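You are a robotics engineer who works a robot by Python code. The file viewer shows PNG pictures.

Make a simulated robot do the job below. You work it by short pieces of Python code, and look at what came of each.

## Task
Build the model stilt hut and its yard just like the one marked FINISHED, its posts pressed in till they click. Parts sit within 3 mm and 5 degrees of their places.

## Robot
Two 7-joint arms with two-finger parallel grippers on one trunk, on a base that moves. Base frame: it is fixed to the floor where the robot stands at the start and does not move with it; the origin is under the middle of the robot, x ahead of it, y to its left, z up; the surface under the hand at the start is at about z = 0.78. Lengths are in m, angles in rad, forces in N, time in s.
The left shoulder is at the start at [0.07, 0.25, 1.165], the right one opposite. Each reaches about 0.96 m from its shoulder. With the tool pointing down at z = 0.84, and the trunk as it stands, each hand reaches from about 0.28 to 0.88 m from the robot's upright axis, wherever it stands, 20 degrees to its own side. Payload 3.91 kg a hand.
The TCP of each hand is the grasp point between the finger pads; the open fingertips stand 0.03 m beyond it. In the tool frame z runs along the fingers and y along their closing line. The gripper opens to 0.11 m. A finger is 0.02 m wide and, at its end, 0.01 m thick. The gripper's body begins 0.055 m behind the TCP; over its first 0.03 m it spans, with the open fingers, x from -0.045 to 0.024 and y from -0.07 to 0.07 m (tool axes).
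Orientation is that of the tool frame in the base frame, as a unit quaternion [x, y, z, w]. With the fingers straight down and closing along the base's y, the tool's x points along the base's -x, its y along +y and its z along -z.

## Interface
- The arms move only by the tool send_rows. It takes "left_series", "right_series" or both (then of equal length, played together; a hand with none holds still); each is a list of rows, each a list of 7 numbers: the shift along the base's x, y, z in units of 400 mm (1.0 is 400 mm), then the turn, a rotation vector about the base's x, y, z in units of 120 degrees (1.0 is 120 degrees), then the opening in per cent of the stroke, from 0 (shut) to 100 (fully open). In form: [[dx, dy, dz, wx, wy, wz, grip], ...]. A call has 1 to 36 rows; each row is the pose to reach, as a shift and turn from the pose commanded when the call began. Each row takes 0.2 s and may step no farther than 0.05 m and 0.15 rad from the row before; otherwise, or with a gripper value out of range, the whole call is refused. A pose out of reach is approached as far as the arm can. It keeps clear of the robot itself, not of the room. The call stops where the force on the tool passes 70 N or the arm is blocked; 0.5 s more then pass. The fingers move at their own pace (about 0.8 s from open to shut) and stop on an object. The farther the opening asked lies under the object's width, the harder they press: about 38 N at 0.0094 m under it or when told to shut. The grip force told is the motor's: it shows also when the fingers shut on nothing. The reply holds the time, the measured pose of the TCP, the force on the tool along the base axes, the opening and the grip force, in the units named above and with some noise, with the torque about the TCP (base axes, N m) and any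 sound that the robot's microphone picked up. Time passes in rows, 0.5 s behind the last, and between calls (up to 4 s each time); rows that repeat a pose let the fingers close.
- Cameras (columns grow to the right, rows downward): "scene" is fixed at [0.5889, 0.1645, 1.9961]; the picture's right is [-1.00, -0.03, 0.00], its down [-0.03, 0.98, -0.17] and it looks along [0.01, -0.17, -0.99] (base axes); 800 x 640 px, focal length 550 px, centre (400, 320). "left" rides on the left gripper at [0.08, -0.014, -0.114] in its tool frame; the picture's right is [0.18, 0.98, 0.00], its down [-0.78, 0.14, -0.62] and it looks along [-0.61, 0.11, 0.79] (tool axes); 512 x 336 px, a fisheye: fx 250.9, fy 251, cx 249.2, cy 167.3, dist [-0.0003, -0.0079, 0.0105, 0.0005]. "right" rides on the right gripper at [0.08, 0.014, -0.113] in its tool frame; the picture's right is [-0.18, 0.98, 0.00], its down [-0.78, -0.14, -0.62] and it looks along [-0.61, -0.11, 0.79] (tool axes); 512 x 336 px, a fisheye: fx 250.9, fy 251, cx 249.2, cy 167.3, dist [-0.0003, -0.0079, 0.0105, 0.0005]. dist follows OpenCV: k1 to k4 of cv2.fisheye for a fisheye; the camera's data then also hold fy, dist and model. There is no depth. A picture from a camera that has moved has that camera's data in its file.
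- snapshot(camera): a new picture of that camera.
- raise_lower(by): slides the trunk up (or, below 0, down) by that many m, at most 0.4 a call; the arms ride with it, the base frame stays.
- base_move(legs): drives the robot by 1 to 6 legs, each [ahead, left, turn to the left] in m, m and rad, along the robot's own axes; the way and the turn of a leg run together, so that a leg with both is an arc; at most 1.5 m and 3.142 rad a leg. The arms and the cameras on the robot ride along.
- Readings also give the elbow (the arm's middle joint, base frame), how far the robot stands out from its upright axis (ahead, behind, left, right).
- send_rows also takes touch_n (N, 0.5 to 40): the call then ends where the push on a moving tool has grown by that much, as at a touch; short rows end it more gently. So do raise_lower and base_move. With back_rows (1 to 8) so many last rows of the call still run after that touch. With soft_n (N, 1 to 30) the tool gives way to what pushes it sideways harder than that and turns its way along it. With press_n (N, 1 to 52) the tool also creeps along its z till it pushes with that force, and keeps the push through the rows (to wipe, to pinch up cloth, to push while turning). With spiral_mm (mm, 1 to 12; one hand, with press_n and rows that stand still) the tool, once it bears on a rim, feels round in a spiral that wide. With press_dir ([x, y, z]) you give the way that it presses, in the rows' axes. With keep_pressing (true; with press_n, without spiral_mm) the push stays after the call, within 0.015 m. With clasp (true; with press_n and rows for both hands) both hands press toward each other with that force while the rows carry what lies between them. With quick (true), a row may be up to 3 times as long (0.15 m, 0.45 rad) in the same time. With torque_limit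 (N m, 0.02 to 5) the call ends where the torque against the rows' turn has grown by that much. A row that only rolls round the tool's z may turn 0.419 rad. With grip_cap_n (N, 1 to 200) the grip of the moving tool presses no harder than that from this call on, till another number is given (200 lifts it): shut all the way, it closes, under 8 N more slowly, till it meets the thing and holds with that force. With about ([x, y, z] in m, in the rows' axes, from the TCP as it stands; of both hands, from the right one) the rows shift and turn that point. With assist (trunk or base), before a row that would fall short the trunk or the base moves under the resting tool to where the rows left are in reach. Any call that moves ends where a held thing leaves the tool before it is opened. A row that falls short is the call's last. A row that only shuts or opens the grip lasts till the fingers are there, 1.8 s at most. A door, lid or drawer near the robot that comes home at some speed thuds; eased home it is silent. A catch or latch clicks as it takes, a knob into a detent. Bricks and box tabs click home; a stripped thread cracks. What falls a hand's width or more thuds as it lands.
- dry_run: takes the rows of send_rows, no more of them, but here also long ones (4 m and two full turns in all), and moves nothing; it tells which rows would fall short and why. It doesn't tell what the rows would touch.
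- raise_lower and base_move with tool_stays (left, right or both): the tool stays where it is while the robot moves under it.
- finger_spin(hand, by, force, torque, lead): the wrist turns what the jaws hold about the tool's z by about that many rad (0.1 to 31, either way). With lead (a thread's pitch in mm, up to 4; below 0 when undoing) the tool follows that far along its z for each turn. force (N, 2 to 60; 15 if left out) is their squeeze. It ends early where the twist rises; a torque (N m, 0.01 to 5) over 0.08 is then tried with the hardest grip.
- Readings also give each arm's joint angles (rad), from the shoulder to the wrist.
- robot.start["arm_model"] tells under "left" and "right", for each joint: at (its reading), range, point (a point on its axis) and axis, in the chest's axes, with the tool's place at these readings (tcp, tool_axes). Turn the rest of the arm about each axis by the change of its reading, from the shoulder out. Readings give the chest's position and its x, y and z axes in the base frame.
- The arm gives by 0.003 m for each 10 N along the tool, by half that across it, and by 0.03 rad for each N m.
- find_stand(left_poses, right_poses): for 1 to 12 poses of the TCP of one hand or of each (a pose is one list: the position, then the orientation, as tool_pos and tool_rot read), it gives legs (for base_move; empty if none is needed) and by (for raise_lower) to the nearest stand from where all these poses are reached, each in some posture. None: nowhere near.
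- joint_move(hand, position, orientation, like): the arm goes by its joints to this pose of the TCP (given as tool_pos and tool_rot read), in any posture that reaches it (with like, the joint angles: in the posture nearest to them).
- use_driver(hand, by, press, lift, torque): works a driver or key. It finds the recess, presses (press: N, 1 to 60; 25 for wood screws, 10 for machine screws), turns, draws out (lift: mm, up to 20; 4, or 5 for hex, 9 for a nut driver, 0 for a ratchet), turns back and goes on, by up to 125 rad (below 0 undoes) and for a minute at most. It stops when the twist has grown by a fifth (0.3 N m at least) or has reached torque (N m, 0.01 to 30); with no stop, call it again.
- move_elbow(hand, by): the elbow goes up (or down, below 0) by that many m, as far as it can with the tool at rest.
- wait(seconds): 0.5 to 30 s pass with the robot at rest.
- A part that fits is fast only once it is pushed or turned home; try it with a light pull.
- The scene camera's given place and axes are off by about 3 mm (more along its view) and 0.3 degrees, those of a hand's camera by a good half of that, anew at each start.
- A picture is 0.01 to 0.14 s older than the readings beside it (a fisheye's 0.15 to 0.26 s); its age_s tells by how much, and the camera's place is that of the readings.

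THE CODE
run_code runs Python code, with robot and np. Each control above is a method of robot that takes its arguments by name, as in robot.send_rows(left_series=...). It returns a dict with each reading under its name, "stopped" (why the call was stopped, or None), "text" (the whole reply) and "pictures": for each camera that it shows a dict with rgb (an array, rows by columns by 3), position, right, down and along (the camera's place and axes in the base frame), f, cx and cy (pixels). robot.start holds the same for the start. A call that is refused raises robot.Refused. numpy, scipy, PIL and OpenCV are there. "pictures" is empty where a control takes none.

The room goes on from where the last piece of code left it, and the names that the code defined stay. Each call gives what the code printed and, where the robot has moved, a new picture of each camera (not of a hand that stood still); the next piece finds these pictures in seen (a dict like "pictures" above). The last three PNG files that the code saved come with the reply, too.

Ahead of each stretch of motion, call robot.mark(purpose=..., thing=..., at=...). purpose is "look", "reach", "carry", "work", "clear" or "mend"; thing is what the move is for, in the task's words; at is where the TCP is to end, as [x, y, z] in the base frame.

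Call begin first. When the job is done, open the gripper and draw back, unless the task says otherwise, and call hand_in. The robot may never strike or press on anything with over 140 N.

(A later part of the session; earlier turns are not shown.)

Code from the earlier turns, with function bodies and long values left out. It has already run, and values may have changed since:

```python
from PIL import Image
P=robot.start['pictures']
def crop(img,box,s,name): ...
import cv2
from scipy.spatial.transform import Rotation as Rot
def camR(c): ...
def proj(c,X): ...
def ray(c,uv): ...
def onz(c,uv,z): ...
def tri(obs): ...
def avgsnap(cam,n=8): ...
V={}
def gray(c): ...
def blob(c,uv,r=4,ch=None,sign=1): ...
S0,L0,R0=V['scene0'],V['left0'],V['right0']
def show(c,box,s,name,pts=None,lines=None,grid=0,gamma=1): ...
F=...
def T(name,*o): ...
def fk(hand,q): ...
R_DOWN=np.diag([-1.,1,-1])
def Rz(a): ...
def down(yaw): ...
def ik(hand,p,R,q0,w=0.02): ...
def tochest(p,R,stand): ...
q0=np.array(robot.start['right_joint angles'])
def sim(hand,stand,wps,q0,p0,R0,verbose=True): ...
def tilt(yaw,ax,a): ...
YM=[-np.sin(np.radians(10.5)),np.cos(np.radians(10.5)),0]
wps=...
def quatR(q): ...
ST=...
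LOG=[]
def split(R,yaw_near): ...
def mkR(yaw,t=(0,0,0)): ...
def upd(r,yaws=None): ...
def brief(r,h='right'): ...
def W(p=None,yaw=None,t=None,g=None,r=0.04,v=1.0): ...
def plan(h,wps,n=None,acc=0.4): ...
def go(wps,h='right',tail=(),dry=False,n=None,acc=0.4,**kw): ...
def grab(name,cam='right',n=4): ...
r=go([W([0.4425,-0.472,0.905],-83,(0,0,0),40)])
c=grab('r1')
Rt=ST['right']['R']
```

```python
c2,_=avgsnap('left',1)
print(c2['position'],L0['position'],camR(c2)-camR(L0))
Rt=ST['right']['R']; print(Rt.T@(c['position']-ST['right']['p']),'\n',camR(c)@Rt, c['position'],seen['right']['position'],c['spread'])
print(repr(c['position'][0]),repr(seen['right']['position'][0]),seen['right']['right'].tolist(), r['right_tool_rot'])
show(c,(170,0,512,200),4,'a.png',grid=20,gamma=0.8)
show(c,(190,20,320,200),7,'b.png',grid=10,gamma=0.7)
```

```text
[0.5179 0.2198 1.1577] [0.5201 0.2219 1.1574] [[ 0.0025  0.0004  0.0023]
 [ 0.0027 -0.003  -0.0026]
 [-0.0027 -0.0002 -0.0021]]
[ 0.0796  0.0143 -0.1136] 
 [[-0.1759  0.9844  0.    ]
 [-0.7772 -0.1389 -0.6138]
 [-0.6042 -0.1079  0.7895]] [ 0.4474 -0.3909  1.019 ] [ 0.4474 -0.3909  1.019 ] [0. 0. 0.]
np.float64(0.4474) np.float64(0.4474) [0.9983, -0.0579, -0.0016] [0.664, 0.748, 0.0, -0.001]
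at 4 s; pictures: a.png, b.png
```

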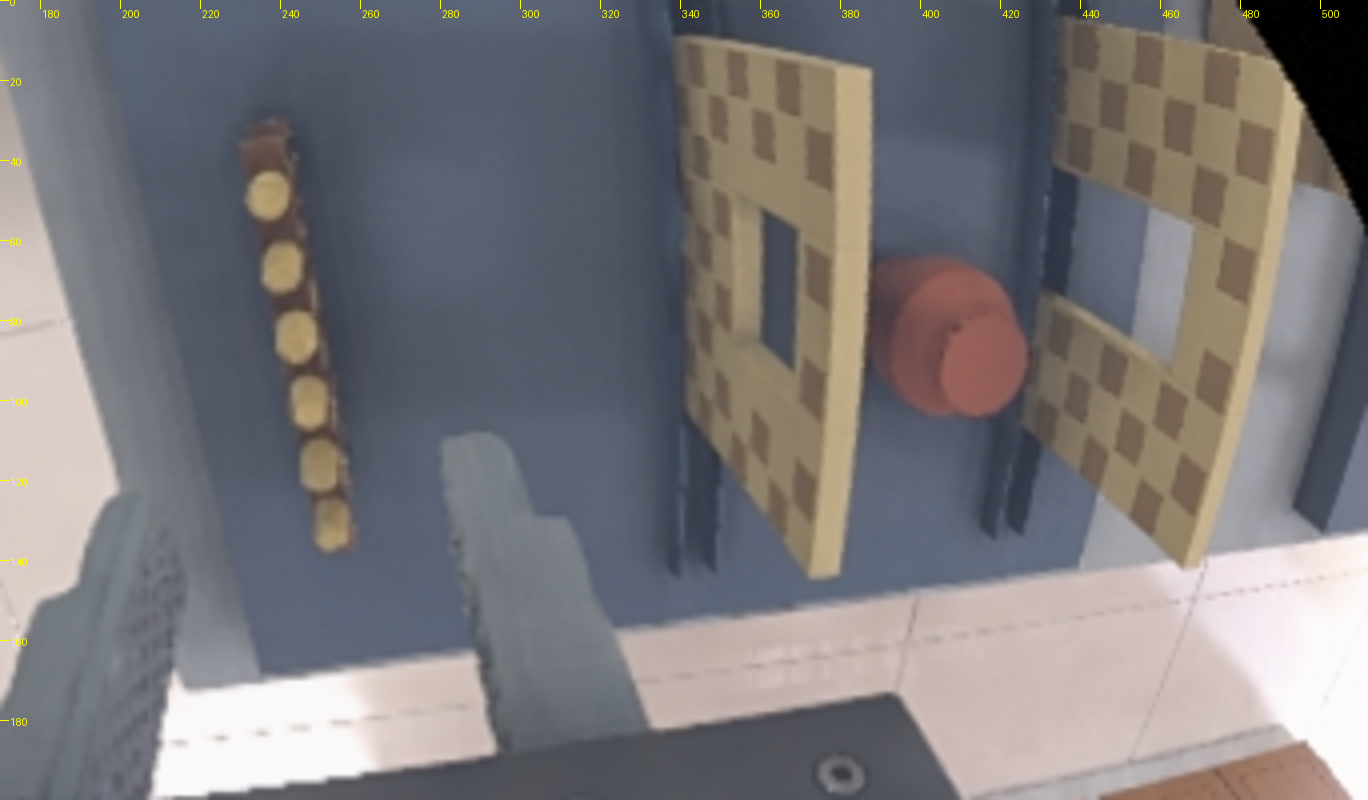

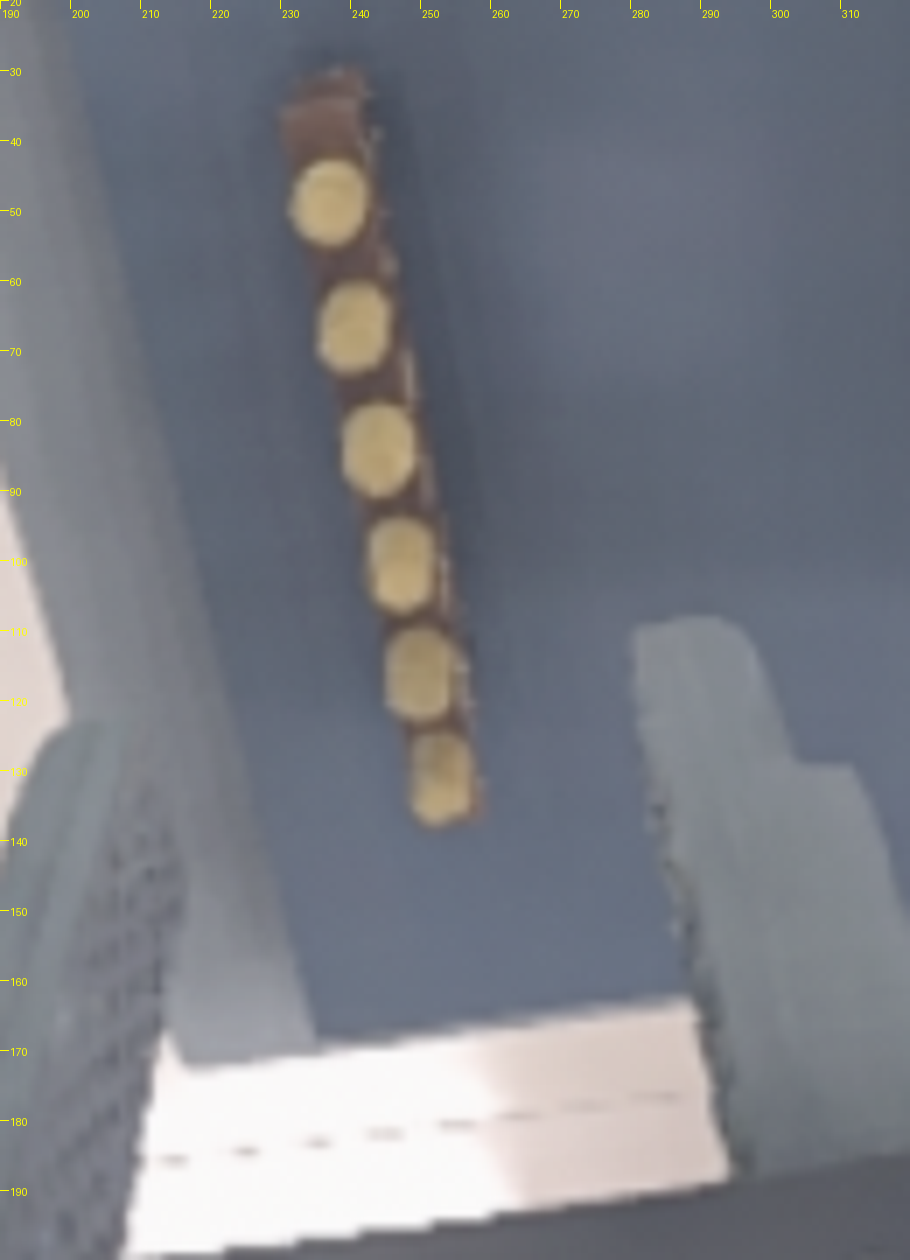

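```python
c2,rr=avgsnap('left',4)
a=gray(L0)[0:110,60:420].astype(np.float32); b=gray(c2)[0:110,60:420].astype(np.float32)
print(cv2.phaseCorrelate(a,b,cv2.createHanningWindow(a.shape[::-1],cv2.CV_32F)))
for uv in[(238.7,34.3),(299,40.3),(379,49.3)]: print(blob(L0,uv,6)[0],blob(c2,uv,6)[0])
print(rr.keys(), c2['position'])
d=robot.dry_run(right_series=[[0,0,0,0,0,0,40]]); print(d.keys(),d['text'])
c3,_=avgsnap('left',1); print(c3['position'])
print([m for m in dir(robot) if not m.startswith('_')])
```

```text
((0.46041701686220904, 0.13918681743665218), 0.942055453547725)
[238.6773  34.5506] [239.1242  34.5895]
[299.2171  40.6104] [299.7446  40.6049]
[379.2494  49.6082] [379.4656  49.7   ]
dict_keys(['stopped', 'text', 'taken', 'pictures']) [0.5179 0.2198 1.1577]
dict_keys(['stopped', 'text', 'every row is in reach', 'pictures']) every row is in reach
[0.5179 0.2198 1.1577]
['Refused', 'start']
at 4 s; pictures: scene
```

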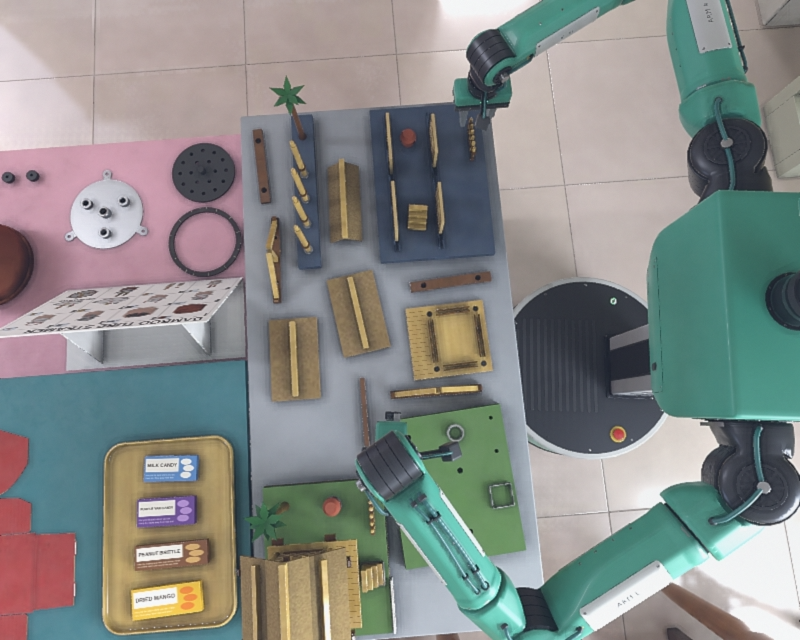

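```python
for uv in[(238.68,34.55),(299.2,40.6),(379.25,49.6)]:
    X=onz(L0,uv,0.805); print(proj(c2,X)-uv)
print(Rot.from_matrix(camR(c2).T@camR(L0)).as_rotvec())
for rr in (robot.start,r):
  for h in('left','right'):
    p,R,pts,axs=fk(h,rr[h+'_joint angles']); A=np.array(rr['chest axes']).T; print(h,A@p+rr['chest position']-rr[h+'_tool_pos'],A@pts[3]+rr['chest position']-rr[h+'_elbow'],Rot.from_matrix(A@R@quatR(rr[h+'_tool_rot']).T).as_rotvec())
```

```text
[[0.7729 2.6133]]
[[0.5254 2.4505]]
[[0.0689 2.0373]]
[ 0.0017  0.0037 -0.0025]
left [-0.0037 -0.0003  0.0043] [-0.0007  0.002   0.0041] [-0.0026 -0.004  -0.0022]
right [-0.0029  0.0009  0.0029] [ 0.0008 -0.0006  0.001 ] [ 0.0019 -0.0041 -0.0016]
left [-0.0029  0.0007  0.002 ] [-0.0015  0.0005  0.0038] [-0.0028 -0.0054  0.002 ]
right [-0.0039 -0.0001  0.0009] [-0.0012  0.001  -0.0019] [ 0.0014 -0.0025  0.0017]
at 4 s; pictures: none, as the robot has not moved
```

```python
def mountR(sgn,az=10.15,tl=38.0):
    a=np.radians(az)*sgn; t=np.radians(tl)
    along=np.array([-np.sin(t)*np.cos(a),-np.sin(t)*np.sin(a),np.cos(t)]); right=np.array([-np.sin(a),np.cos(a),0]); return np.array([right,np.cross(along,right),along])
NOM={'right':(np.array([0.0797,0.0141,-0.1134]),mountR(1)),'left':(np.array([0.0797,-0.0141,-0.1138]),mountR(-1))}
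print(NOM)
def withpose(c,pos,Rc):
    d=dict(c); d['position']=np.array(pos); d['right'],d['down'],d['along']=Rc; return d
def toolcam(c,M=None):
    M=M or NOM[c['cam']]; return withpose(c,M[0],M[1])
def fingers(w):
    L=[]
    for s in(-1,1):
        y=s*w/2; y2=s*(w/2+.01)
        L+=[[(.01,y,-.03),(.01,y,.03),(-.01,y,.03),(-.01,y,-.03)],[(.01,y,.03),(.01,y2,.03),(-.01,y2,.03),(-.01,y,.03)]]
    return L
show(toolcam(V['r1']),(170,90,350,210),7,'a.png',lines=fingers(.044),grid=10,gamma=.7)
show(toolcam(R0),(90,90,420,220),4,'b.png',lines=fingers(.11),grid=10,gamma=.7)
show(V['r1'],(170,90,350,210),7,'c.png',grid=10,gamma=.7)
```

```text
{'right': (array([ 0.0797,  0.0141, -0.1134]), array([[-0.1762,  0.9843,  0.    ],
       [-0.7757, -0.1389, -0.6157],
       [-0.606 , -0.1085,  0.788 ]])), 'left': (array([ 0.0797, -0.0141, -0.1138]), array([[ 0.1762,  0.9843,  0.    ],
       [-0.7757,  0.1389, -0.6157],
       [-0.606 ,  0.1085,  0.788 ]]))}
at 4 s; pictures: a.png, b.png, c.png
```

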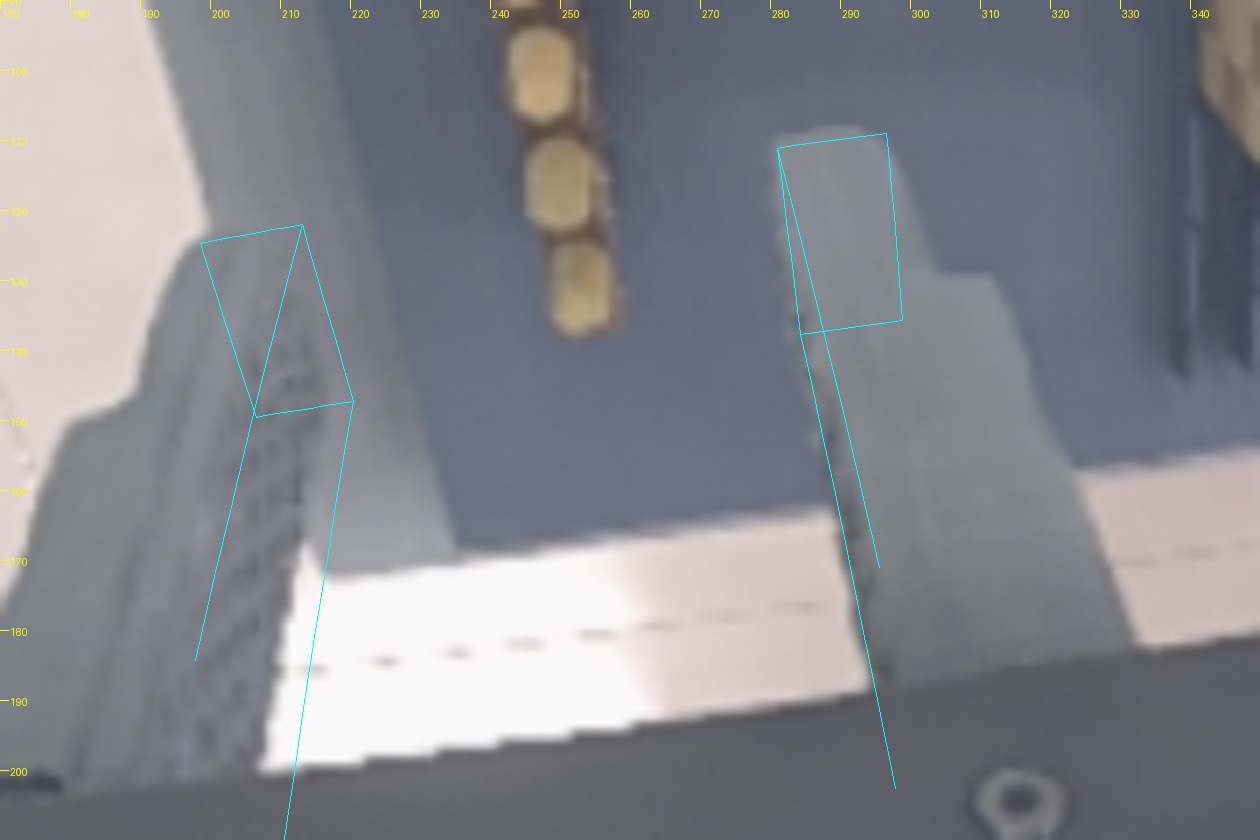

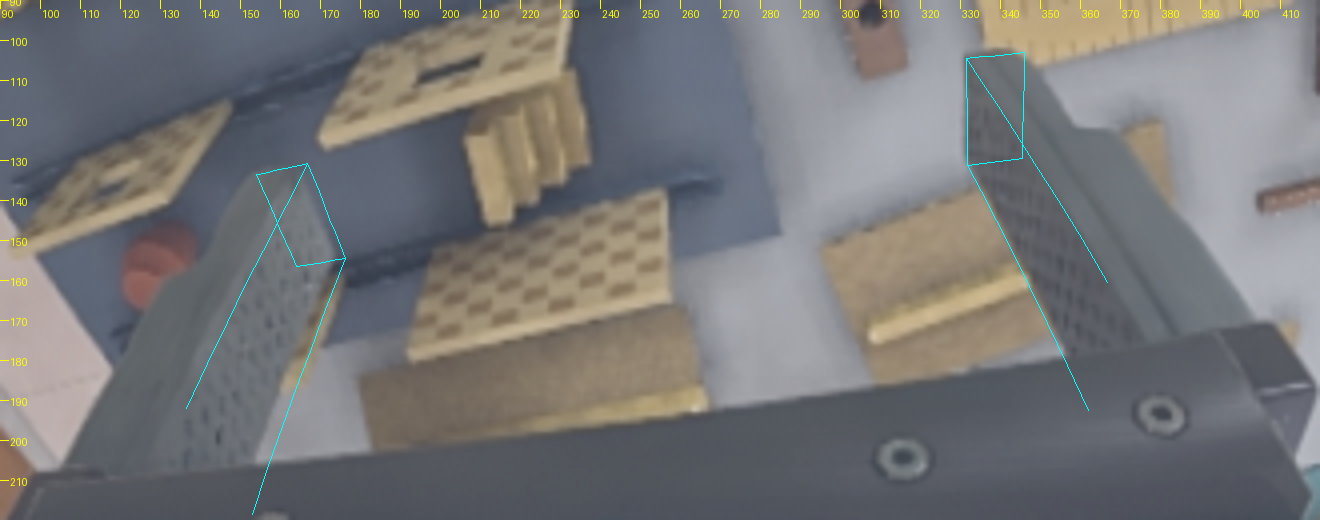

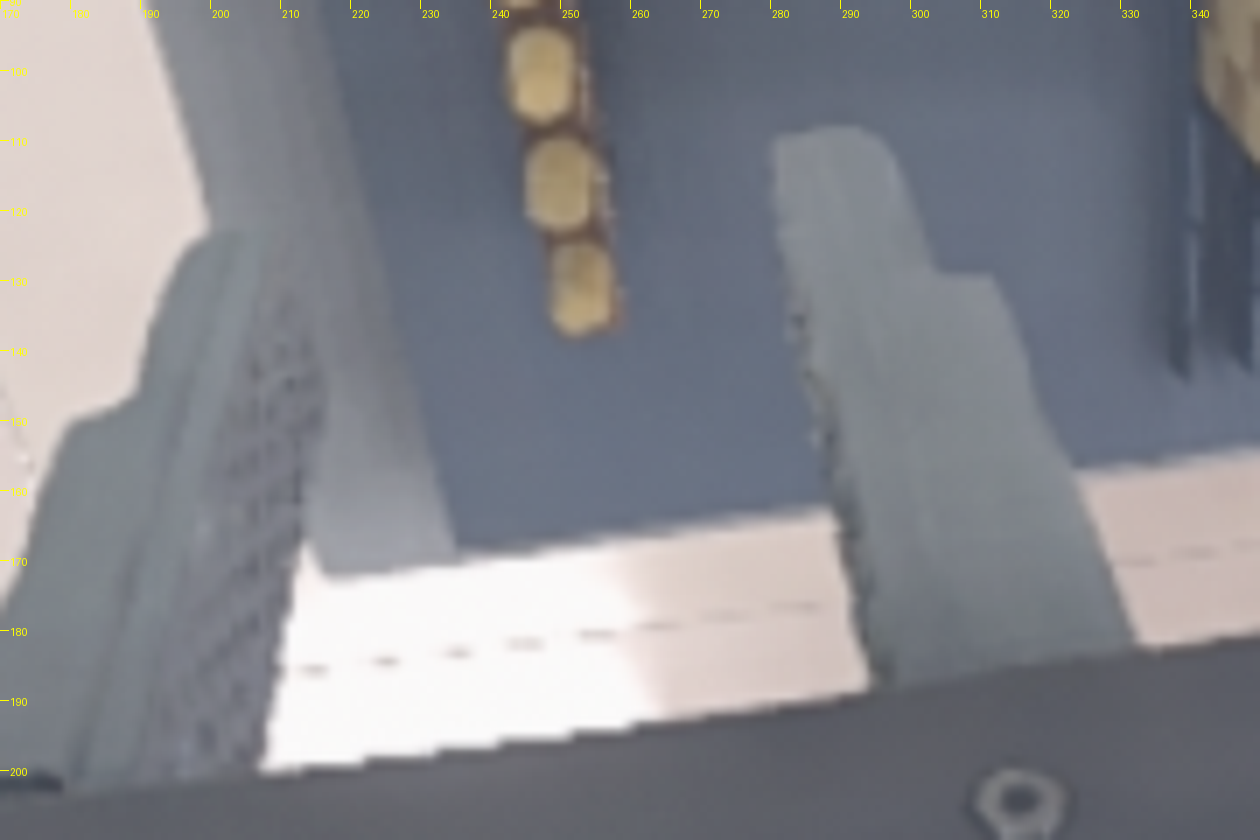

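```python
src=r'''
from scipy.ndimage import map_coordinates
import scipy.sparse as sp, scipy.sparse.linalg as spl
def expm(v): return cv2.Rodrigues(np.asarray(v,float))[0]
def par(n,v,s=None):
    PAR[n]=np.atleast_1d(np.array(v,float)).copy()
    PRI[n]=(PAR[n].copy(),np.ones(len(PAR[n]))*(1.0 if s is None else np.array(s,float)))
def addview(n):
    c=V[n]
    if c['cam']=='scene': return
    mp,mR=NOM[c['cam']]; Rc=Rot.from_matrix(camR(c).T@mR).as_matrix(); pc=c['position']-Rc@mp
    c['tp2'],c['tR2']=pc,Rc
    c['R0']=Rot.from_matrix([Rc,c['tR']]).mean().as_matrix()
    par('T:'+n,np.r_[(pc+c['tp'])/2,0,0,0],[.0007]*3+[.0015]*3)
def tcp(n,G=None):
    G=G or PAR; t=G['T:'+n]; return t[:3],expm(t[3:])@V[n]['R0']
def mount(cam,G=None):
    G=G or PAR; he=G['he:'+cam]; mp,mR=NOM[cam]; return mp+he[:3],mR@expm(he[3:]).T
def cam(n,G=None,tool=False):
    G=G or PAR; c=V[n]
    if c['cam']=='scene':
        he=G['he:scene']; return withpose(c,c['position']+he[:3],Rot.from_matrix(camR(c)).as_matrix()@expm(he[3:]).T)
    mp,mR=mount(c['cam'],G)
    if tool: return withpose(c,mp,mR)
    p,R=tcp(n,G); return withpose(c,p+R@mp,mR@R.T)
class Rec(dict):
    def __init__(s): s.used=[]
    def __bool__(s): return True
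    def __getitem__(s,k):
        if k not in s.used: s.used.append(k)
        return PAR[k]
def factor(key,f):
    g=Rec(); f(g); FAC[key]=(f,g.used)
def geo(x):
    if isinstance(x,str): return lambda G:G[x]
    return x
def ptobs(n,name,uv,g=None,s=0.5,tool=False):
    g=geo(g or name); uv=np.array(uv,float)
    factor((n,name),lambda G:((proj(cam(n,G,tool),g(G))-uv)/s).ravel())
def lm(name,*o,s=0.5):
    ob=[(o[i],o[i+1]) for i in range(0,len(o),2)]
    if name not in PAR: par(name,tri([(cam(n),uv) for n,uv in ob])[0])
    for n,uv in ob: ptobs(n,name,uv,s=s)
def img(n): c=V[n]; return c.get('rgbf',c['rgb']).astype(np.float32)
def profile(n,p,nr,R,along=1.0):
    im=img(n); ts=np.arange(-R-1,R+1.01,.25); tg=np.array([-nr[1],nr[0]])
    Q=p[None,None]+ts[:,None,None]*nr+np.linspace(-along,along,5)[None,:,None]*tg
    m=cv2.remap(im,(Q[...,0]-.5).astype(np.float32),(Q[...,1]-.5).astype(np.float32),cv2.INTER_CUBIC,borderMode=cv2.BORDER_REPLICATE)
    return ts,m.mean(1)
def edgept(n,p,nr,R=2.5,wv=None,thr=3,along=1.0):
    ts,pr=profile(n,p,nr,R,along); g=pr[4:]-pr[:-4]; t=ts[2:-2]
    m=np.linalg.norm(g,axis=1) if wv is None else g@np.array(wv,float)
    mm=m*np.exp(-.5*(t/(1.5*R))**2); i=int(np.argmax(mm))
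    if i<2 or i>len(t)-3 or m[i]<thr: return None
    while 1<i<len(t)-2 and max(m[i-1],m[i+1])>m[i]: i+=1 if m[i+1]>m[i-1] else -1
    lo=i;hi=i
    while lo>0 and m[lo-1]>.55*m[i] and m[lo-1]<=m[lo]: lo-=1
    while hi<len(t)-1 and m[hi+1]>.55*m[i] and m[hi+1]<=m[hi]: hi+=1
    w=m[lo:hi+1]-.55*m[i]
    return p+nr*(w@t[lo:hi+1]/w.sum())
def findedge(n,A,B,rng=(.08,.92),R=2.5,tool=False,wv=None,N=None,mask=None):
    c=cam(n,tool=tool); A=np.array(A,float);B=np.array(B,float); out=[]
    L=np.linalg.norm(np.diff(proj(c,[A+(B-A)*rng[0],A+(B-A)*rng[1]]),axis=0)); N=N or int(np.clip(L/2.5,3,24)); H,Wd=c['rgb'].shape[:2]
    for u in np.linspace(rng[0],rng[1],N):
        p,q=proj(c,[A+(B-A)*u,A+(B-A)*(u+1e-3)]); d=(q-p)/np.linalg.norm(q-p)
        if not(2<p[0]<Wd-2 and 2<p[1]<H-2): continue
        if mask is not None and not mask(p): continue
        e=edgept(n,p,np.array([-d[1],d[0]]),R,wv)
        if e is not None: out.append(e)
    return np.array(out)
def lineobs(n,name,g,pts,s=0.35,tool=False):
    pts=np.array(pts,float); EP[(n,name)]=pts
    c0=withpose(V[n],np.zeros(3),np.eye(3)); q=ray(c0,pts); k=1/s/np.sqrt(max(len(pts)/3,1))
    def f(G):
        c=cam(n,G,tool); A,B=g(G); nn=np.cross(A-c['position'],B-c['position']); nn/=np.linalg.norm(nn)
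        return (q@camR(c))@nn*c['f']*k
    factor((n,name),f); SC[(n,name)]=k
def edge(n,name,g,rng=(.08,.92),R=2.5,s=0.35,tool=False,wv=None,mask=None):
    A,B=g(PAR); pts=findedge(n,A,B,rng,R,tool,wv,mask=mask)
    if len(pts)<2: print('no edge',n,name); FAC.pop((n,name),None); EP.pop((n,name),None); return
    if len(pts)>4:   # drop stray points
        q=ray(V[n],pts); keep=np.ones(len(q),bool)
        for it in range(3):
            nn=np.linalg.svd(q[keep])[2][-1]; e=np.abs(q@nn)*V[n]['f']; keep=e<max(2.5*np.median(e),.35)
        pts=pts[keep]
    lineobs(n,name,g,pts,s,tool)
def solve(free=None,it=6,verbose=True,keys=None):
    names=[k for k in PAR if (free is None or k in free)]
    fs={k:v for k,v in FAC.items() if any(u in names for u in v[1]) and (keys is None or keys(k))}
    off={};N=0
    for k in names: off[k]=N; N+=len(PAR[k])
    for _ in range(it):
        H=np.zeros((N,N)); b=np.zeros(N)
        for k in names:
            m,s=PRI[k]; i=np.arange(off[k],off[k]+len(m)); H[i,i]+=1/s**2; b[i]+=(PAR[k]-m)/s**2
        for key,(f,used) in fs.items():
            r0=f(PAR); J=[];ix=[]
            for k in used:
                if k not in off: continue
                for j in range(len(PAR[k])):
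                    PAR[k][j]+=1e-6; J.append((f(PAR)-r0)/1e-6); PAR[k][j]-=1e-6; ix.append(off[k]+j)
            J=np.array(J).T; e=np.linalg.norm(r0)/np.sqrt(min(len(r0),3)); w=1/(1+(e/2.5)**2) if _>1 else 1/np.sqrt(1+(e/2.5)**2)
            H[np.ix_(ix,ix)]+=w*J.T@J; b[ix]+=w*J.T@r0
        d=-np.linalg.solve(H,b)
        for k in names: PAR[k]+=d[off[k]:off[k]+len(PAR[k])]
        if np.abs(d).max()<2e-6 and _>2: break
    C=np.linalg.inv(H)
    for k in names: SD[k]=np.sqrt(np.diag(C)[off[k]:off[k]+len(PAR[k])])
    COV['C'],COV['off']=C,off
    if verbose:
        es={key:np.linalg.norm(f(PAR))/np.sqrt(min(len(f(PAR)),3)) for key,(f,u) in fs.items()}
        print('factors',len(fs),'rms %.2f'%np.sqrt(np.mean(np.square(list(es.values())))),'worst',[(k,round(float(v),1)) for k,v in sorted(es.items(),key=lambda x:-x[1])[:6] if v>1.5])
def sdof(f):
    g=Rec(); y=np.atleast_1d(f(g)); J=np.zeros((len(y),len(COV['C'])))
    for k in g.used:
        if k in COV['off']:
            for j in range(len(PAR[k])):
                PAR[k][j]+=1e-6; J[:,COV['off'][k]+j]=(np.atleast_1d(f(PAR))-y)/1e-6; PAR[k][j]-=1e-6
    return y,np.sqrt(np.diag(J@COV['C']@J.T))
def pp(*ks):
    for k in ks: print(' ',k,PAR[k],'+-',(SD.get(k,0*PAR[k])*1000).round(2))
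def sv(n,box,s,name,pts=None,lines=None,tool=False,gamma=0.8,grid=10,ep=True):
    from PIL import ImageDraw
    show(cam(n,tool=tool),box,s,name,pts,lines,grid,gamma)
    if ep:
        im=Image.open(name); d=ImageDraw.Draw(im)
        for (v,k),Q in EP.items():
            if v==n and (v,k) in FAC:
                for q in Q:
                    x,y=(q[0]-box[0])*s,(q[1]-box[1])*s; d.ellipse([x-1.2,y-1.2,x+1.2,y+1.2],fill=(255,0,0))
        im.save(name)
def hole(n,name,r,g=None,s=0.3,tool=False,uv=None):
    g_=geo(g or name); p=proj(cam(n,tool=tool),g_(PAR))[0] if uv is None else uv
    b,d=blob(V[n],p,r); ptobs(n,name,b,g_,s,tool); return b-p,d
'''
open('ba.py','w').write(src)
PAR={};PRI={};FAC={};EP={};SC={};SD={};COV={}
exec(src)
par('he:scene',np.zeros(6),[.003,.003,.006,.005,.005,.005])
for h in('left','right'): par('he:'+h,np.zeros(6),[.0017]*3+[.003]*3)
for n in('right0','left0','r1'): addview(n)
nm={id(S0):'scene0',id(R0):'right0',id(L0):'left0'}
for k,o in F.items():
    a=[]
    for c_,uv,rr_ in o: a+=[nm[id(c_)],blob(c_,uv,rr_)[0]]
    lm(k,*a,s=0.3)
# fingers: pad offset, half-width, tip z
par('fing',[0.001,0.01,0.03],[.0015,.0007,.0007])
def fedge(w,sg,kind):
    def g(G):
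        o,hw,tz=G['fing']; y=sg*(w/2+o)
        if kind=='far': return np.array([-hw,y,tz-.003]),np.array([-hw,y,tz-.022])
        if kind=='end': return np.array([hw,y,tz]),np.array([-hw,y,tz])
        if kind=='tip': return np.array([hw,y+sg*.001,tz]),np.array([hw,y+sg*.007,tz])
    return g
PAR['he:right'][1]=.0015
for n,w in(('r1',.044),('right0',.11)):
    for sg in(-1,1):
        for kind in('far','end','tip'): edge(n,'f%d%s'%(sg,kind),fedge(w,sg,kind),tool=True,s=0.6)
solve(); pp('he:right','he:left','he:scene','fing')
sv('r1',(170,90,350,210),7,'a.png',tool=True,lines=[fedge(.044,s,k)(PAR) for s in(-1,1) for k in('far','end','tip')])
sv('right0',(130,90,380,210),5,'b.png',tool=True,lines=[fedge(.11,s,k)(PAR) for s in(-1,1) for k in('far','end','tip')])
```

```text
factors 33 rms 0.82 worst [(('right0', 'f-1far'), 3.4), (('r1', 'f-1far'), 2.0), (('r1', 'f1far'), 1.6), (('r1', 'f1end'), 1.6)]
  he:right [-0.0001  0.0014 -0.0012 -0.0012 -0.0016  0.0036] +- [0.57 0.46 0.93 2.5  2.76 1.76]
  he:left [ 0.0011  0.0001  0.0002 -0.0004  0.0013  0.0015] +- [1.33 1.6  1.61 2.78 2.75 2.35]
  he:scene [-0.0006  0.001   0.0004  0.0034  0.0019  0.0015] +- [2.71 2.73 4.99 2.48 2.45 2.85]
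  fing [0.0013 0.01   0.0302] +- [0.22 0.22 0.65]
at 4 s; pictures: a.png, b.png
```

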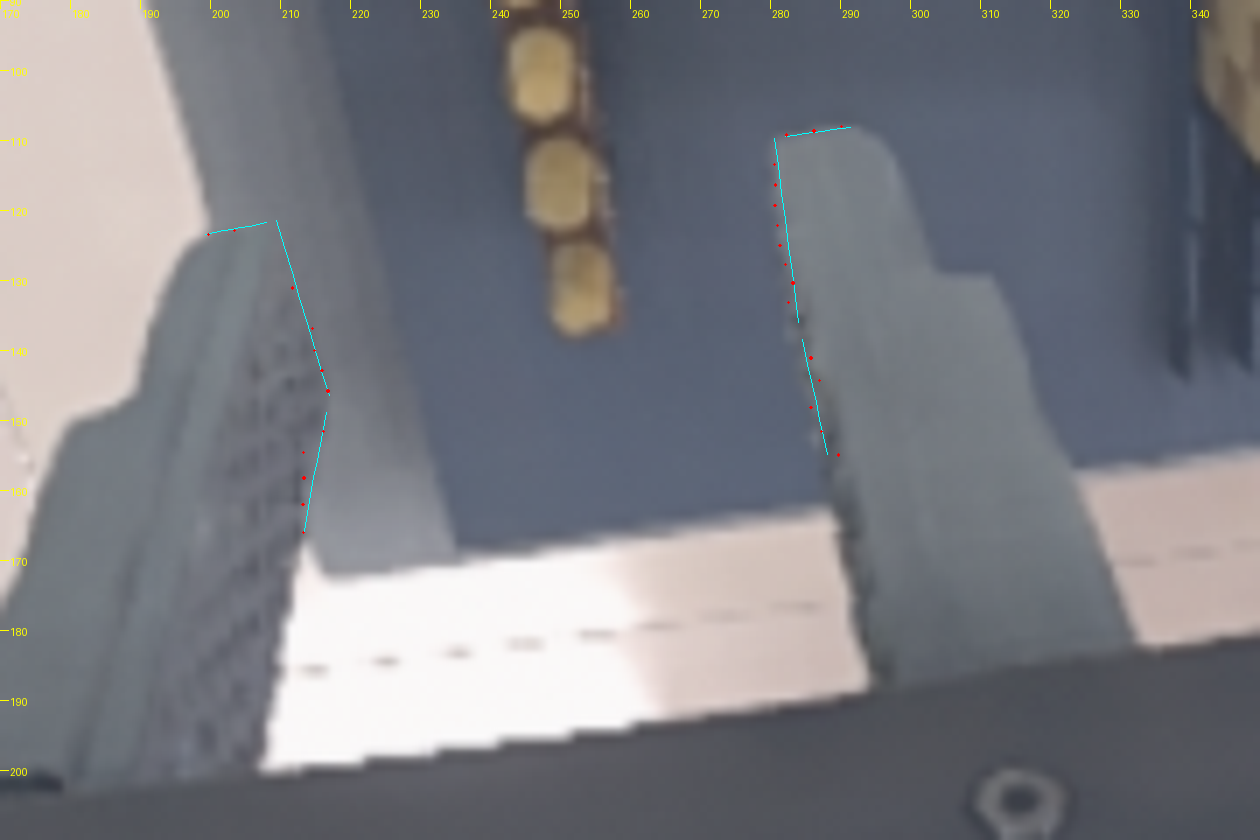

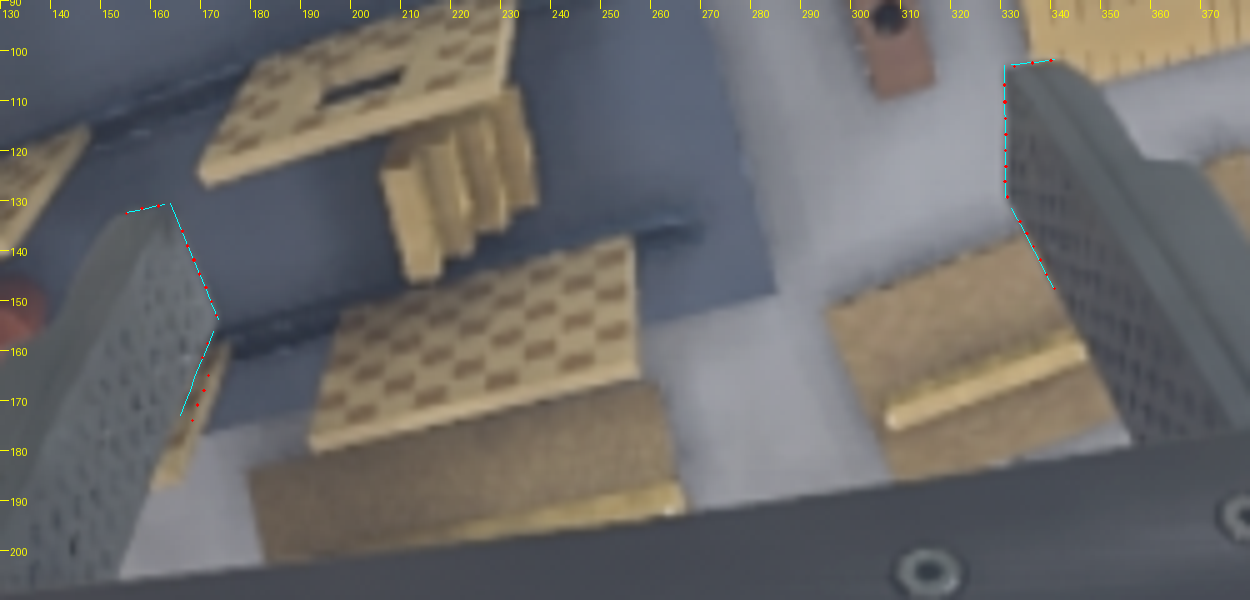

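```python
for k in list(FAC):
    if k[1].endswith('far'): FAC.pop(k)
src2=r'''
def body(G,n):
    b=G[n]; c_,s_=np.cos(b[5]),np.sin(b[5]); return b[:3],np.array([[c_,-s_,0],[s_,c_,0],[0,0,1]])@expm([b[3],b[4],0])
def bp(G,n,X):
    p,R=body(G,n); return np.array(X,float)@R.T+p
def gmask(n):
    c=V[n]
    if c['cam']=='scene': return None
    if 'gm' not in c:
        m=np.zeros((336,512),np.uint8); tc=cam(n,tool=True); w=c['w']/2+.001
        poly=np.array([(60,336),(66,285),(84,238),(98,205),(150,200),(280,187),(396,170),(420,205),(450,270),(452,336)])
        if c['cam']=='left': poly=np.array([(52,336),(52,265),(72,205),(80,170),(200,184),(350,203),(398,210),(412,245),(432,290),(434,336)])
        cv2.fillPoly(m,[poly.astype(np.int32)],1)
        for s in(-1,1):
            for (z0,z1,th) in((.031,.005,.012),(.012,-.055,.02)):
                Q=[(x,s*y,z) for x in(-.011,.011) for y in(w,w+th) for z in(z0,z1)]
                cv2.fillConvexPoly(m,cv2.convexHull(proj(tc,Q).astype(np.int32)),1)
        m=cv2.dilate(m,np.ones((5,5),np.uint8)); yy,xx=np.mgrid[:336,:512]; m[np.hypot(xx-249.2,yy-167.3)>277]=1
        c['gm']=m
    m=c['gm']; return lambda p: m[int(p[1]),int(p[0])]==0
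BE=[(a,s1,s2) for a in range(3) for s1 in(0,1) for s2 in(0,1)]
def boxedge(bx,a,s1,s2):
    def g(G):
        p,R,lo,hi=bx(G); o=[i for i in range(3) if i!=a]; A=np.zeros(3); A[o[0]]=(lo,hi)[s1][o[0]]; A[o[1]]=(lo,hi)[s2][o[1]]; B=A.copy(); A[a]=lo[a]; B[a]=hi[a]
        return R@A+p,R@B+p
    return g
def ename(a,s1,s2):
    o=[i for i in range(3) if i!=a]; return 'xyz'[o[0]]+'-+'[s1]+'xyz'[o[1]]+'-+'[s2]
def boxvis(n,bx,tool=False):
    p,R,lo,hi=bx(PAR); q=R.T@(cam(n,tool=tool)['position']-p); vis=lambda ax,s:(q[ax]>hi[ax]) if s else (q[ax]<lo[ax]); out=[]
    for a,s1,s2 in BE:
        o=[i for i in range(3) if i!=a]; k=int(vis(o[0],s1))+int(vis(o[1],s2))
        if k: out.append((ename(a,s1,s2),k,boxedge(bx,a,s1,s2)))
    return out
def boxobs(n,name,bx,only=None,skip=(),inner=False,R=2.5,s=.35,tool=False,mask=None,rng=(.1,.9),minpx=5):
    gm=gmask(n); mk=lambda p:(gm is None or gm(p)) and (mask is None or mask(p))
    for e,k,g in boxvis(n,bx,tool):
        if (only is not None and e not in only) or any(x in e for x in skip) or (k==2 and not inner and only is None): continue
        if np.linalg.norm(np.diff(proj(cam(n,tool=tool),g(PAR)),axis=0))<minpx: continue
        edge(n,name+':'+e,g,rng=rng,R=R,s=s,tool=tool,mask=mk)
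def boxlines(n,bx,tool=False): return [g(PAR) for e,k,g in boxvis(n,bx,tool)]
def drop(n=None,pre=''):
    for k in list(FAC):
        if (n is None or k[0]==n) and k[1].startswith(pre): FAC.pop(k); EP.pop(k,None)
'''
open('ba2.py','w').write(src2); exec(src2)
D=np.radians
par('wdim',[.093,.113,.006,.078],[.005,.005,.002,.005])
WS=[1,1,1,.03,.003,1]
par('win1',[.515,-.288,.872,0,0,D(96.4)],WS); par('win2',[.533,-.451,.872,0,0,D(96.4)],WS)
par('plain',[.615,-.275,.872,0,0,D(96.4)],WS); par('door',[.633,-.44,.872,0,0,D(96.4)],WS)
def wallbox(n,long):
    def bx(G):
        d=G['wdim']; L=d[1 if long else 0]; return (*body(G,n),np.array([-L/2,-d[2]/2,-d[3]]),np.array([L/2,d[2]/2,0]))
    return bx
BX={'win1':wallbox('win1',0),'win2':wallbox('win2',0),'plain':wallbox('plain',1),'door':wallbox('door',1)}
print(onz(cam('scene0'),[(370,110),(478.7,103),(494.7,255),(380.7,263.3)],0.795))
print(tri([(cam('scene0'),(478.7,103)),(cam('r1'),(235,168.3)),(cam('right0'),(62,89.5))]))
for n,b,s_,f in(('r1',(200,0,512,180),4,'a.png'),('right0',(50,0,300,210),5,'b.png'),('scene0',(365,95,500,270),7,'c.png')):
    sv(n,b,s_,f,lines=sum([boxlines(n,BX[k]) for k in BX],[]))
```

```text
[[ 0.6802 -0.5385  0.795 ]
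 [ 0.4232 -0.5652  0.795 ]
 [ 0.3837 -0.1931  0.795 ]
 [ 0.6405 -0.1652  0.795 ]]
(array([ 0.4224, -0.5662,  0.7937]), [array([ 0.25, -0.09]), array([ 0.74, -0.83]), array([-0.36,  0.02])])
at 4 s; pictures: a.png, b.png, c.png
```

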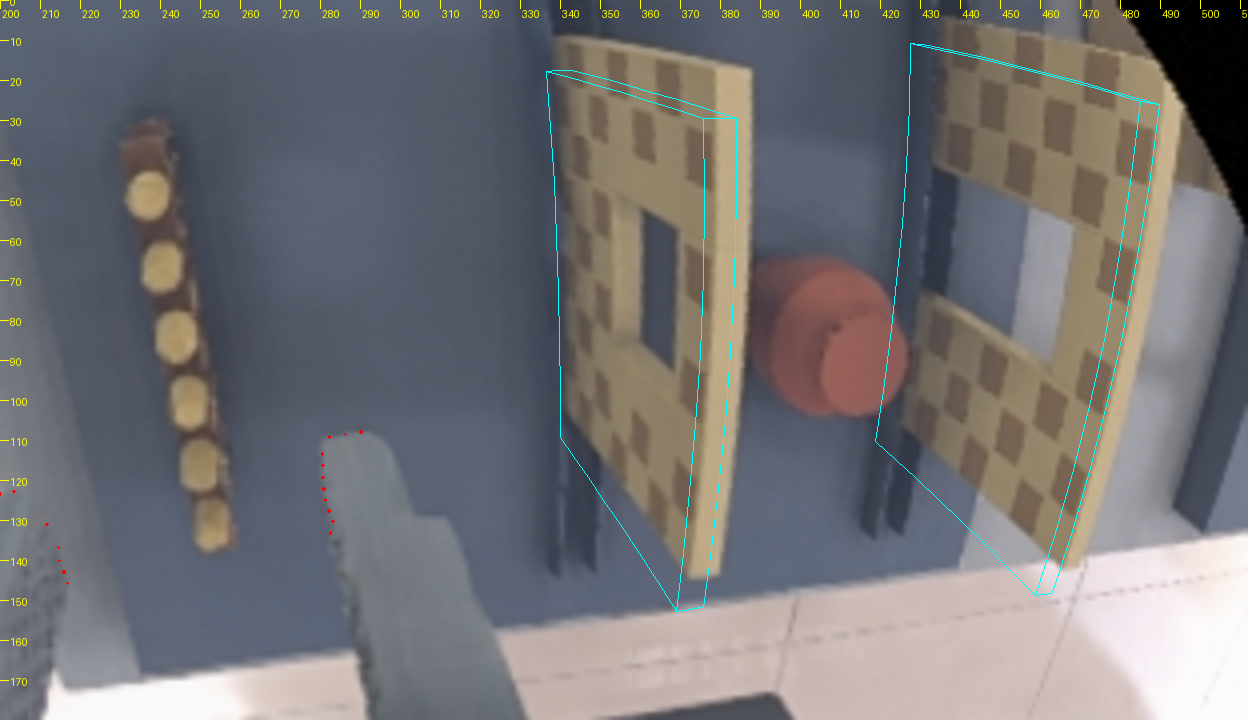

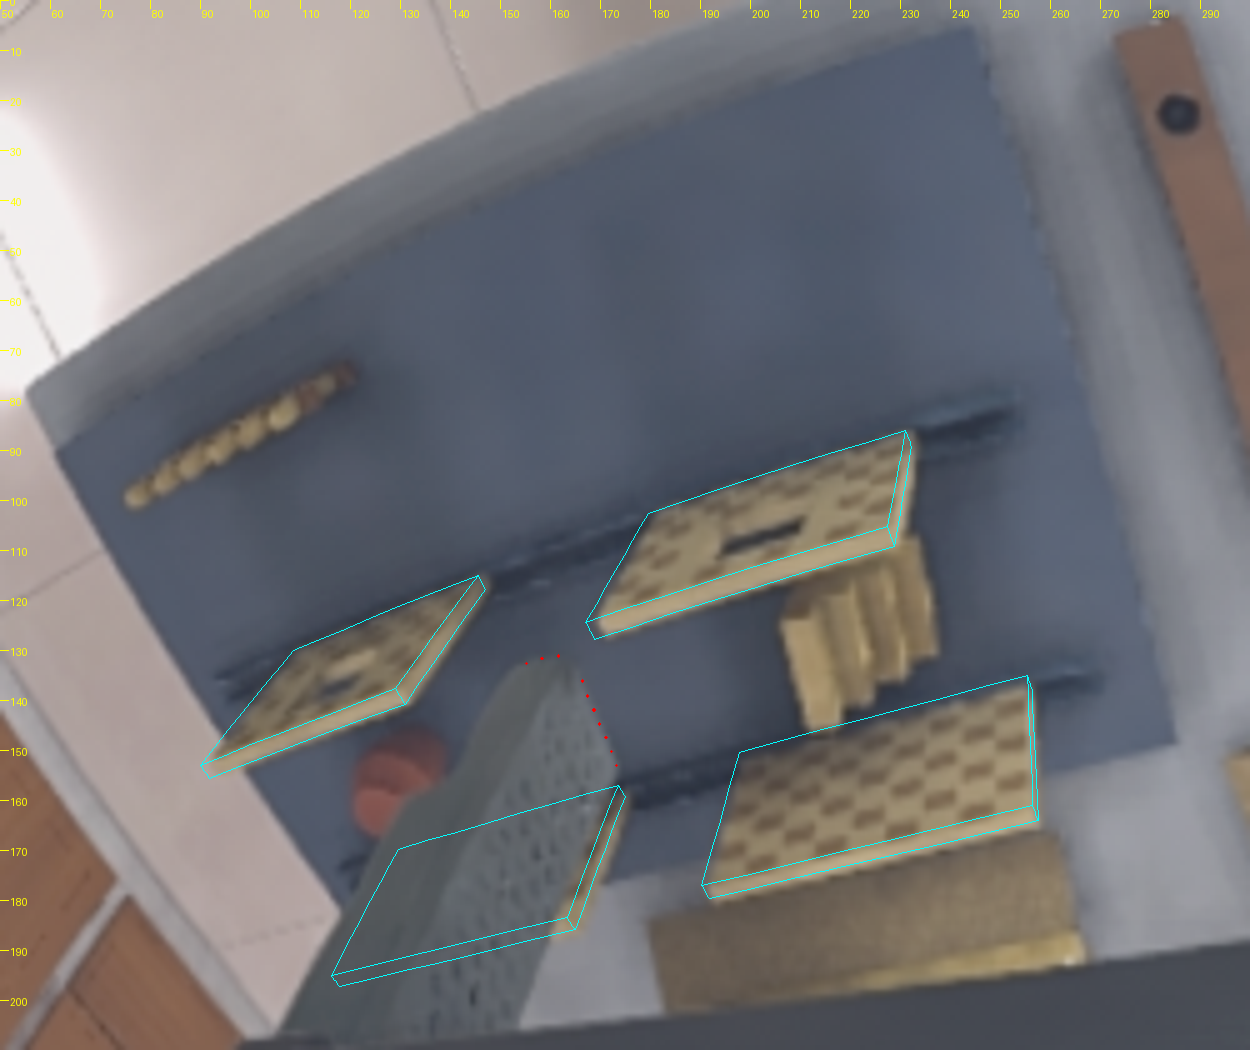

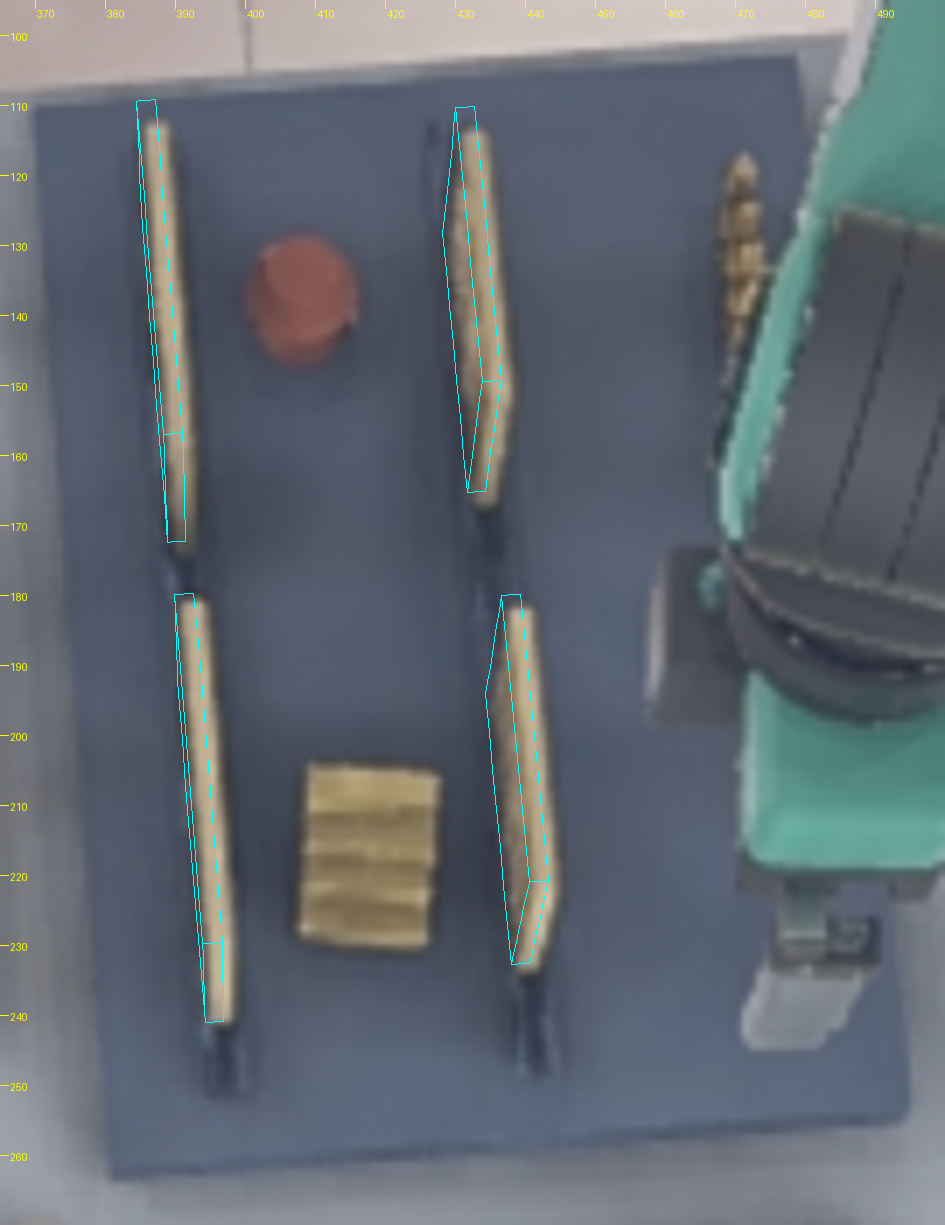

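```python
def corner(bx,sx,sy,sz):
    def g(G):
        p,R,lo,hi=bx(G); return p+R@np.array([(lo[i]+hi[i])/2+s*(hi[i]-lo[i])/2 for i,s in enumerate((sx,sy,sz))])
    return g
def seed(n,k,lst,s=1.0,tool=False):
    for i,(sg,uv) in enumerate(lst): ptobs(n,'seed:%s%d'%(k,i),uv,corner(BX[k],*sg),s,tool)
seed('r1','win2',[((1,1,1),(379,16.5)),((1,-1,1),(388,17.3)),((-1,1,1),(372.5,144.3)),((-1,-1,1),(379.5,143.5))])
seed('r1','door',[((-1,1,1),(465,141.5)),((-1,-1,1),(469.5,141)),((1,1,1),(490,15.5))])
seed('scene0','win2',[((-1,0,1),(432.7,113.5))]); seed('scene0','door',[((-1,0,1),(387.3,112.7))])
seed('scene0','win1',[((-1,0,1),(439.2,182))]); seed('scene0','plain',[((-1,0,1),(392.6,180.7))])
seed('right0','win2',[((-1,0,1),(93.2,152.3)),((1,0,1),(131,139.2))]); seed('right0','win1',[((-1,0,1),(170.3,125)),((1,0,1),(229.5,108))]); seed('right0','plain',[((-1,0,1),(192.5,178.7)),((1,0,1),(257.5,163.8))])
seed('right0','door',[((1,-1,1),(166,186))])
par('tab',[0.78],[.004])
par('rack',[.531,-.366,.795,0,0,D(6.2)],[1,1,1,1e-4,1e-4,1]); par('rackd',[.259,.374])
BX['rack']=lambda G:(*body(G,'rack'),np.r_[-G['rackd']/2,G['tab'][0]-G['rack'][2]],np.r_[G['rackd']/2,0])
seed('scene0','rack',[((1,-1,1),(370,110)),((-1,-1,1),(478.7,103))]); seed('r1','rack',[((-1,-1,1),(235,168.3))]); seed('right0','rack',[((-1,-1,1),(61.3,90.3))])
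solve(); drop(pre='seed')
for it in range(2):
    boxobs('r1','win2',BX['win2'],only=['y-z+','x+y+','x-y+','x-z+','x+z+','y+z+'],R=2)
    boxobs('r1','door',BX['door'],only=['y-z+','x+y+','x-y+','x-z+'],R=2,rng=(.2,.9))
    boxobs('right0','win2',BX['win2'],only=['y-z+','x+y-','x-y+'],R=1.8)
    boxobs('right0','win1',BX['win1'],only=['y-z+','x+y-','x-y+','x-z+'],R=1.8,rng=(.1,.7),minpx=3)
    boxobs('right0','plain',BX['plain'],only=['y-z+','x+y-','x-y+'],R=1.8)
    boxobs('right0','door',BX['door'],only=['x+y-'],R=1.8)
    for k in('win1','win2','plain','door'): boxobs('scene0',k,BX[k],only=['y+z+','x-z+']+(['y-z+'] if k in('plain','door') else []),R=1.5,minpx=2,rng=(.3,.7),s=.45)
    boxobs('scene0','rack',BX['rack'],only=['x+z+','y-z+'],R=1.8); boxobs('r1','rack',BX['rack'],only=['x-z+','y-z+'],R=2,rng=(.02,.4)); boxobs('right0','rack',BX['rack'],only=['y-z+','x+z+'],R=2,rng=(.03,.99),mask=lambda p:(p[0]<92 and p[1]<140) or p[0]>260)
    solve()
pp('he:right','he:scene','wdim','win1','win2','plain','door','rack','T:r1','T:right0')
for n,b,s_,f in(('r1',(200,0,512,180),4,'a.png'),('right0',(50,0,300,210),5,'b.png'),('scene0',(365,95,500,270),7,'c.png')):
    sv(n,b,s_,f,lines=sum([boxlines(n,BX[k]) for k in BX],[]))
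```

```text
factors 51 rms 0.29 worst []
factors 65 rms 0.45 worst [(('r1', 'win2:x+z+'), 1.6)]
factors 65 rms 0.48 worst [(('r1', 'win2:x+z+'), 1.9)]
  he:right [-0.001   0.0016 -0.0001  0.0002 -0.0005  0.0029] +- [0.7  0.37 0.94 1.89 2.19 1.66]
  he:scene [-0.0013  0.0021 -0.0031  0.001   0.0017  0.0005] +- [2.65 2.53 3.94 2.25 2.38 2.1 ]
  wdim [0.0886 0.1087 0.0062 0.078 ] +- [0.75 0.68 0.19 5.  ]
  win1 [ 0.5119 -0.2828  0.8797  0.0008  0.0001  1.6798] +- [ 0.99  0.85  2.01 12.14  2.98 12.59]
  win2 [ 0.529  -0.4402  0.88    0.0012 -0.0022  1.6807] +- [0.9  0.98 1.65 6.42 2.72 4.63]
  plain [ 0.6113 -0.2724  0.8788 -0.0002 -0.0004  1.6819] +- [ 1.16  0.82  1.71 17.94  2.95 11.36]
  door [ 0.6287 -0.4303  0.8788  0.0024 -0.0004  1.6894] +- [ 1.16  0.98  1.43 13.11  2.86  9.86]
  rack [ 0.5314 -0.3657  0.8011 -0.      0.      0.1107] +- [ 49.43 444.48   2.13   0.1    0.1    3.38]
  T:r1 [ 0.4427 -0.4715  0.905   0.0003 -0.0003 -0.0002] +- [0.62 0.64 0.65 1.43 1.48 1.41]
  T:right0 [ 0.4569 -0.2046  1.0671 -0.0005 -0.0003 -0.0002] +- [0.62 0.61 0.64 1.37 1.44 1.29]
at 4 s; pictures: a.png, b.png, c.png
```

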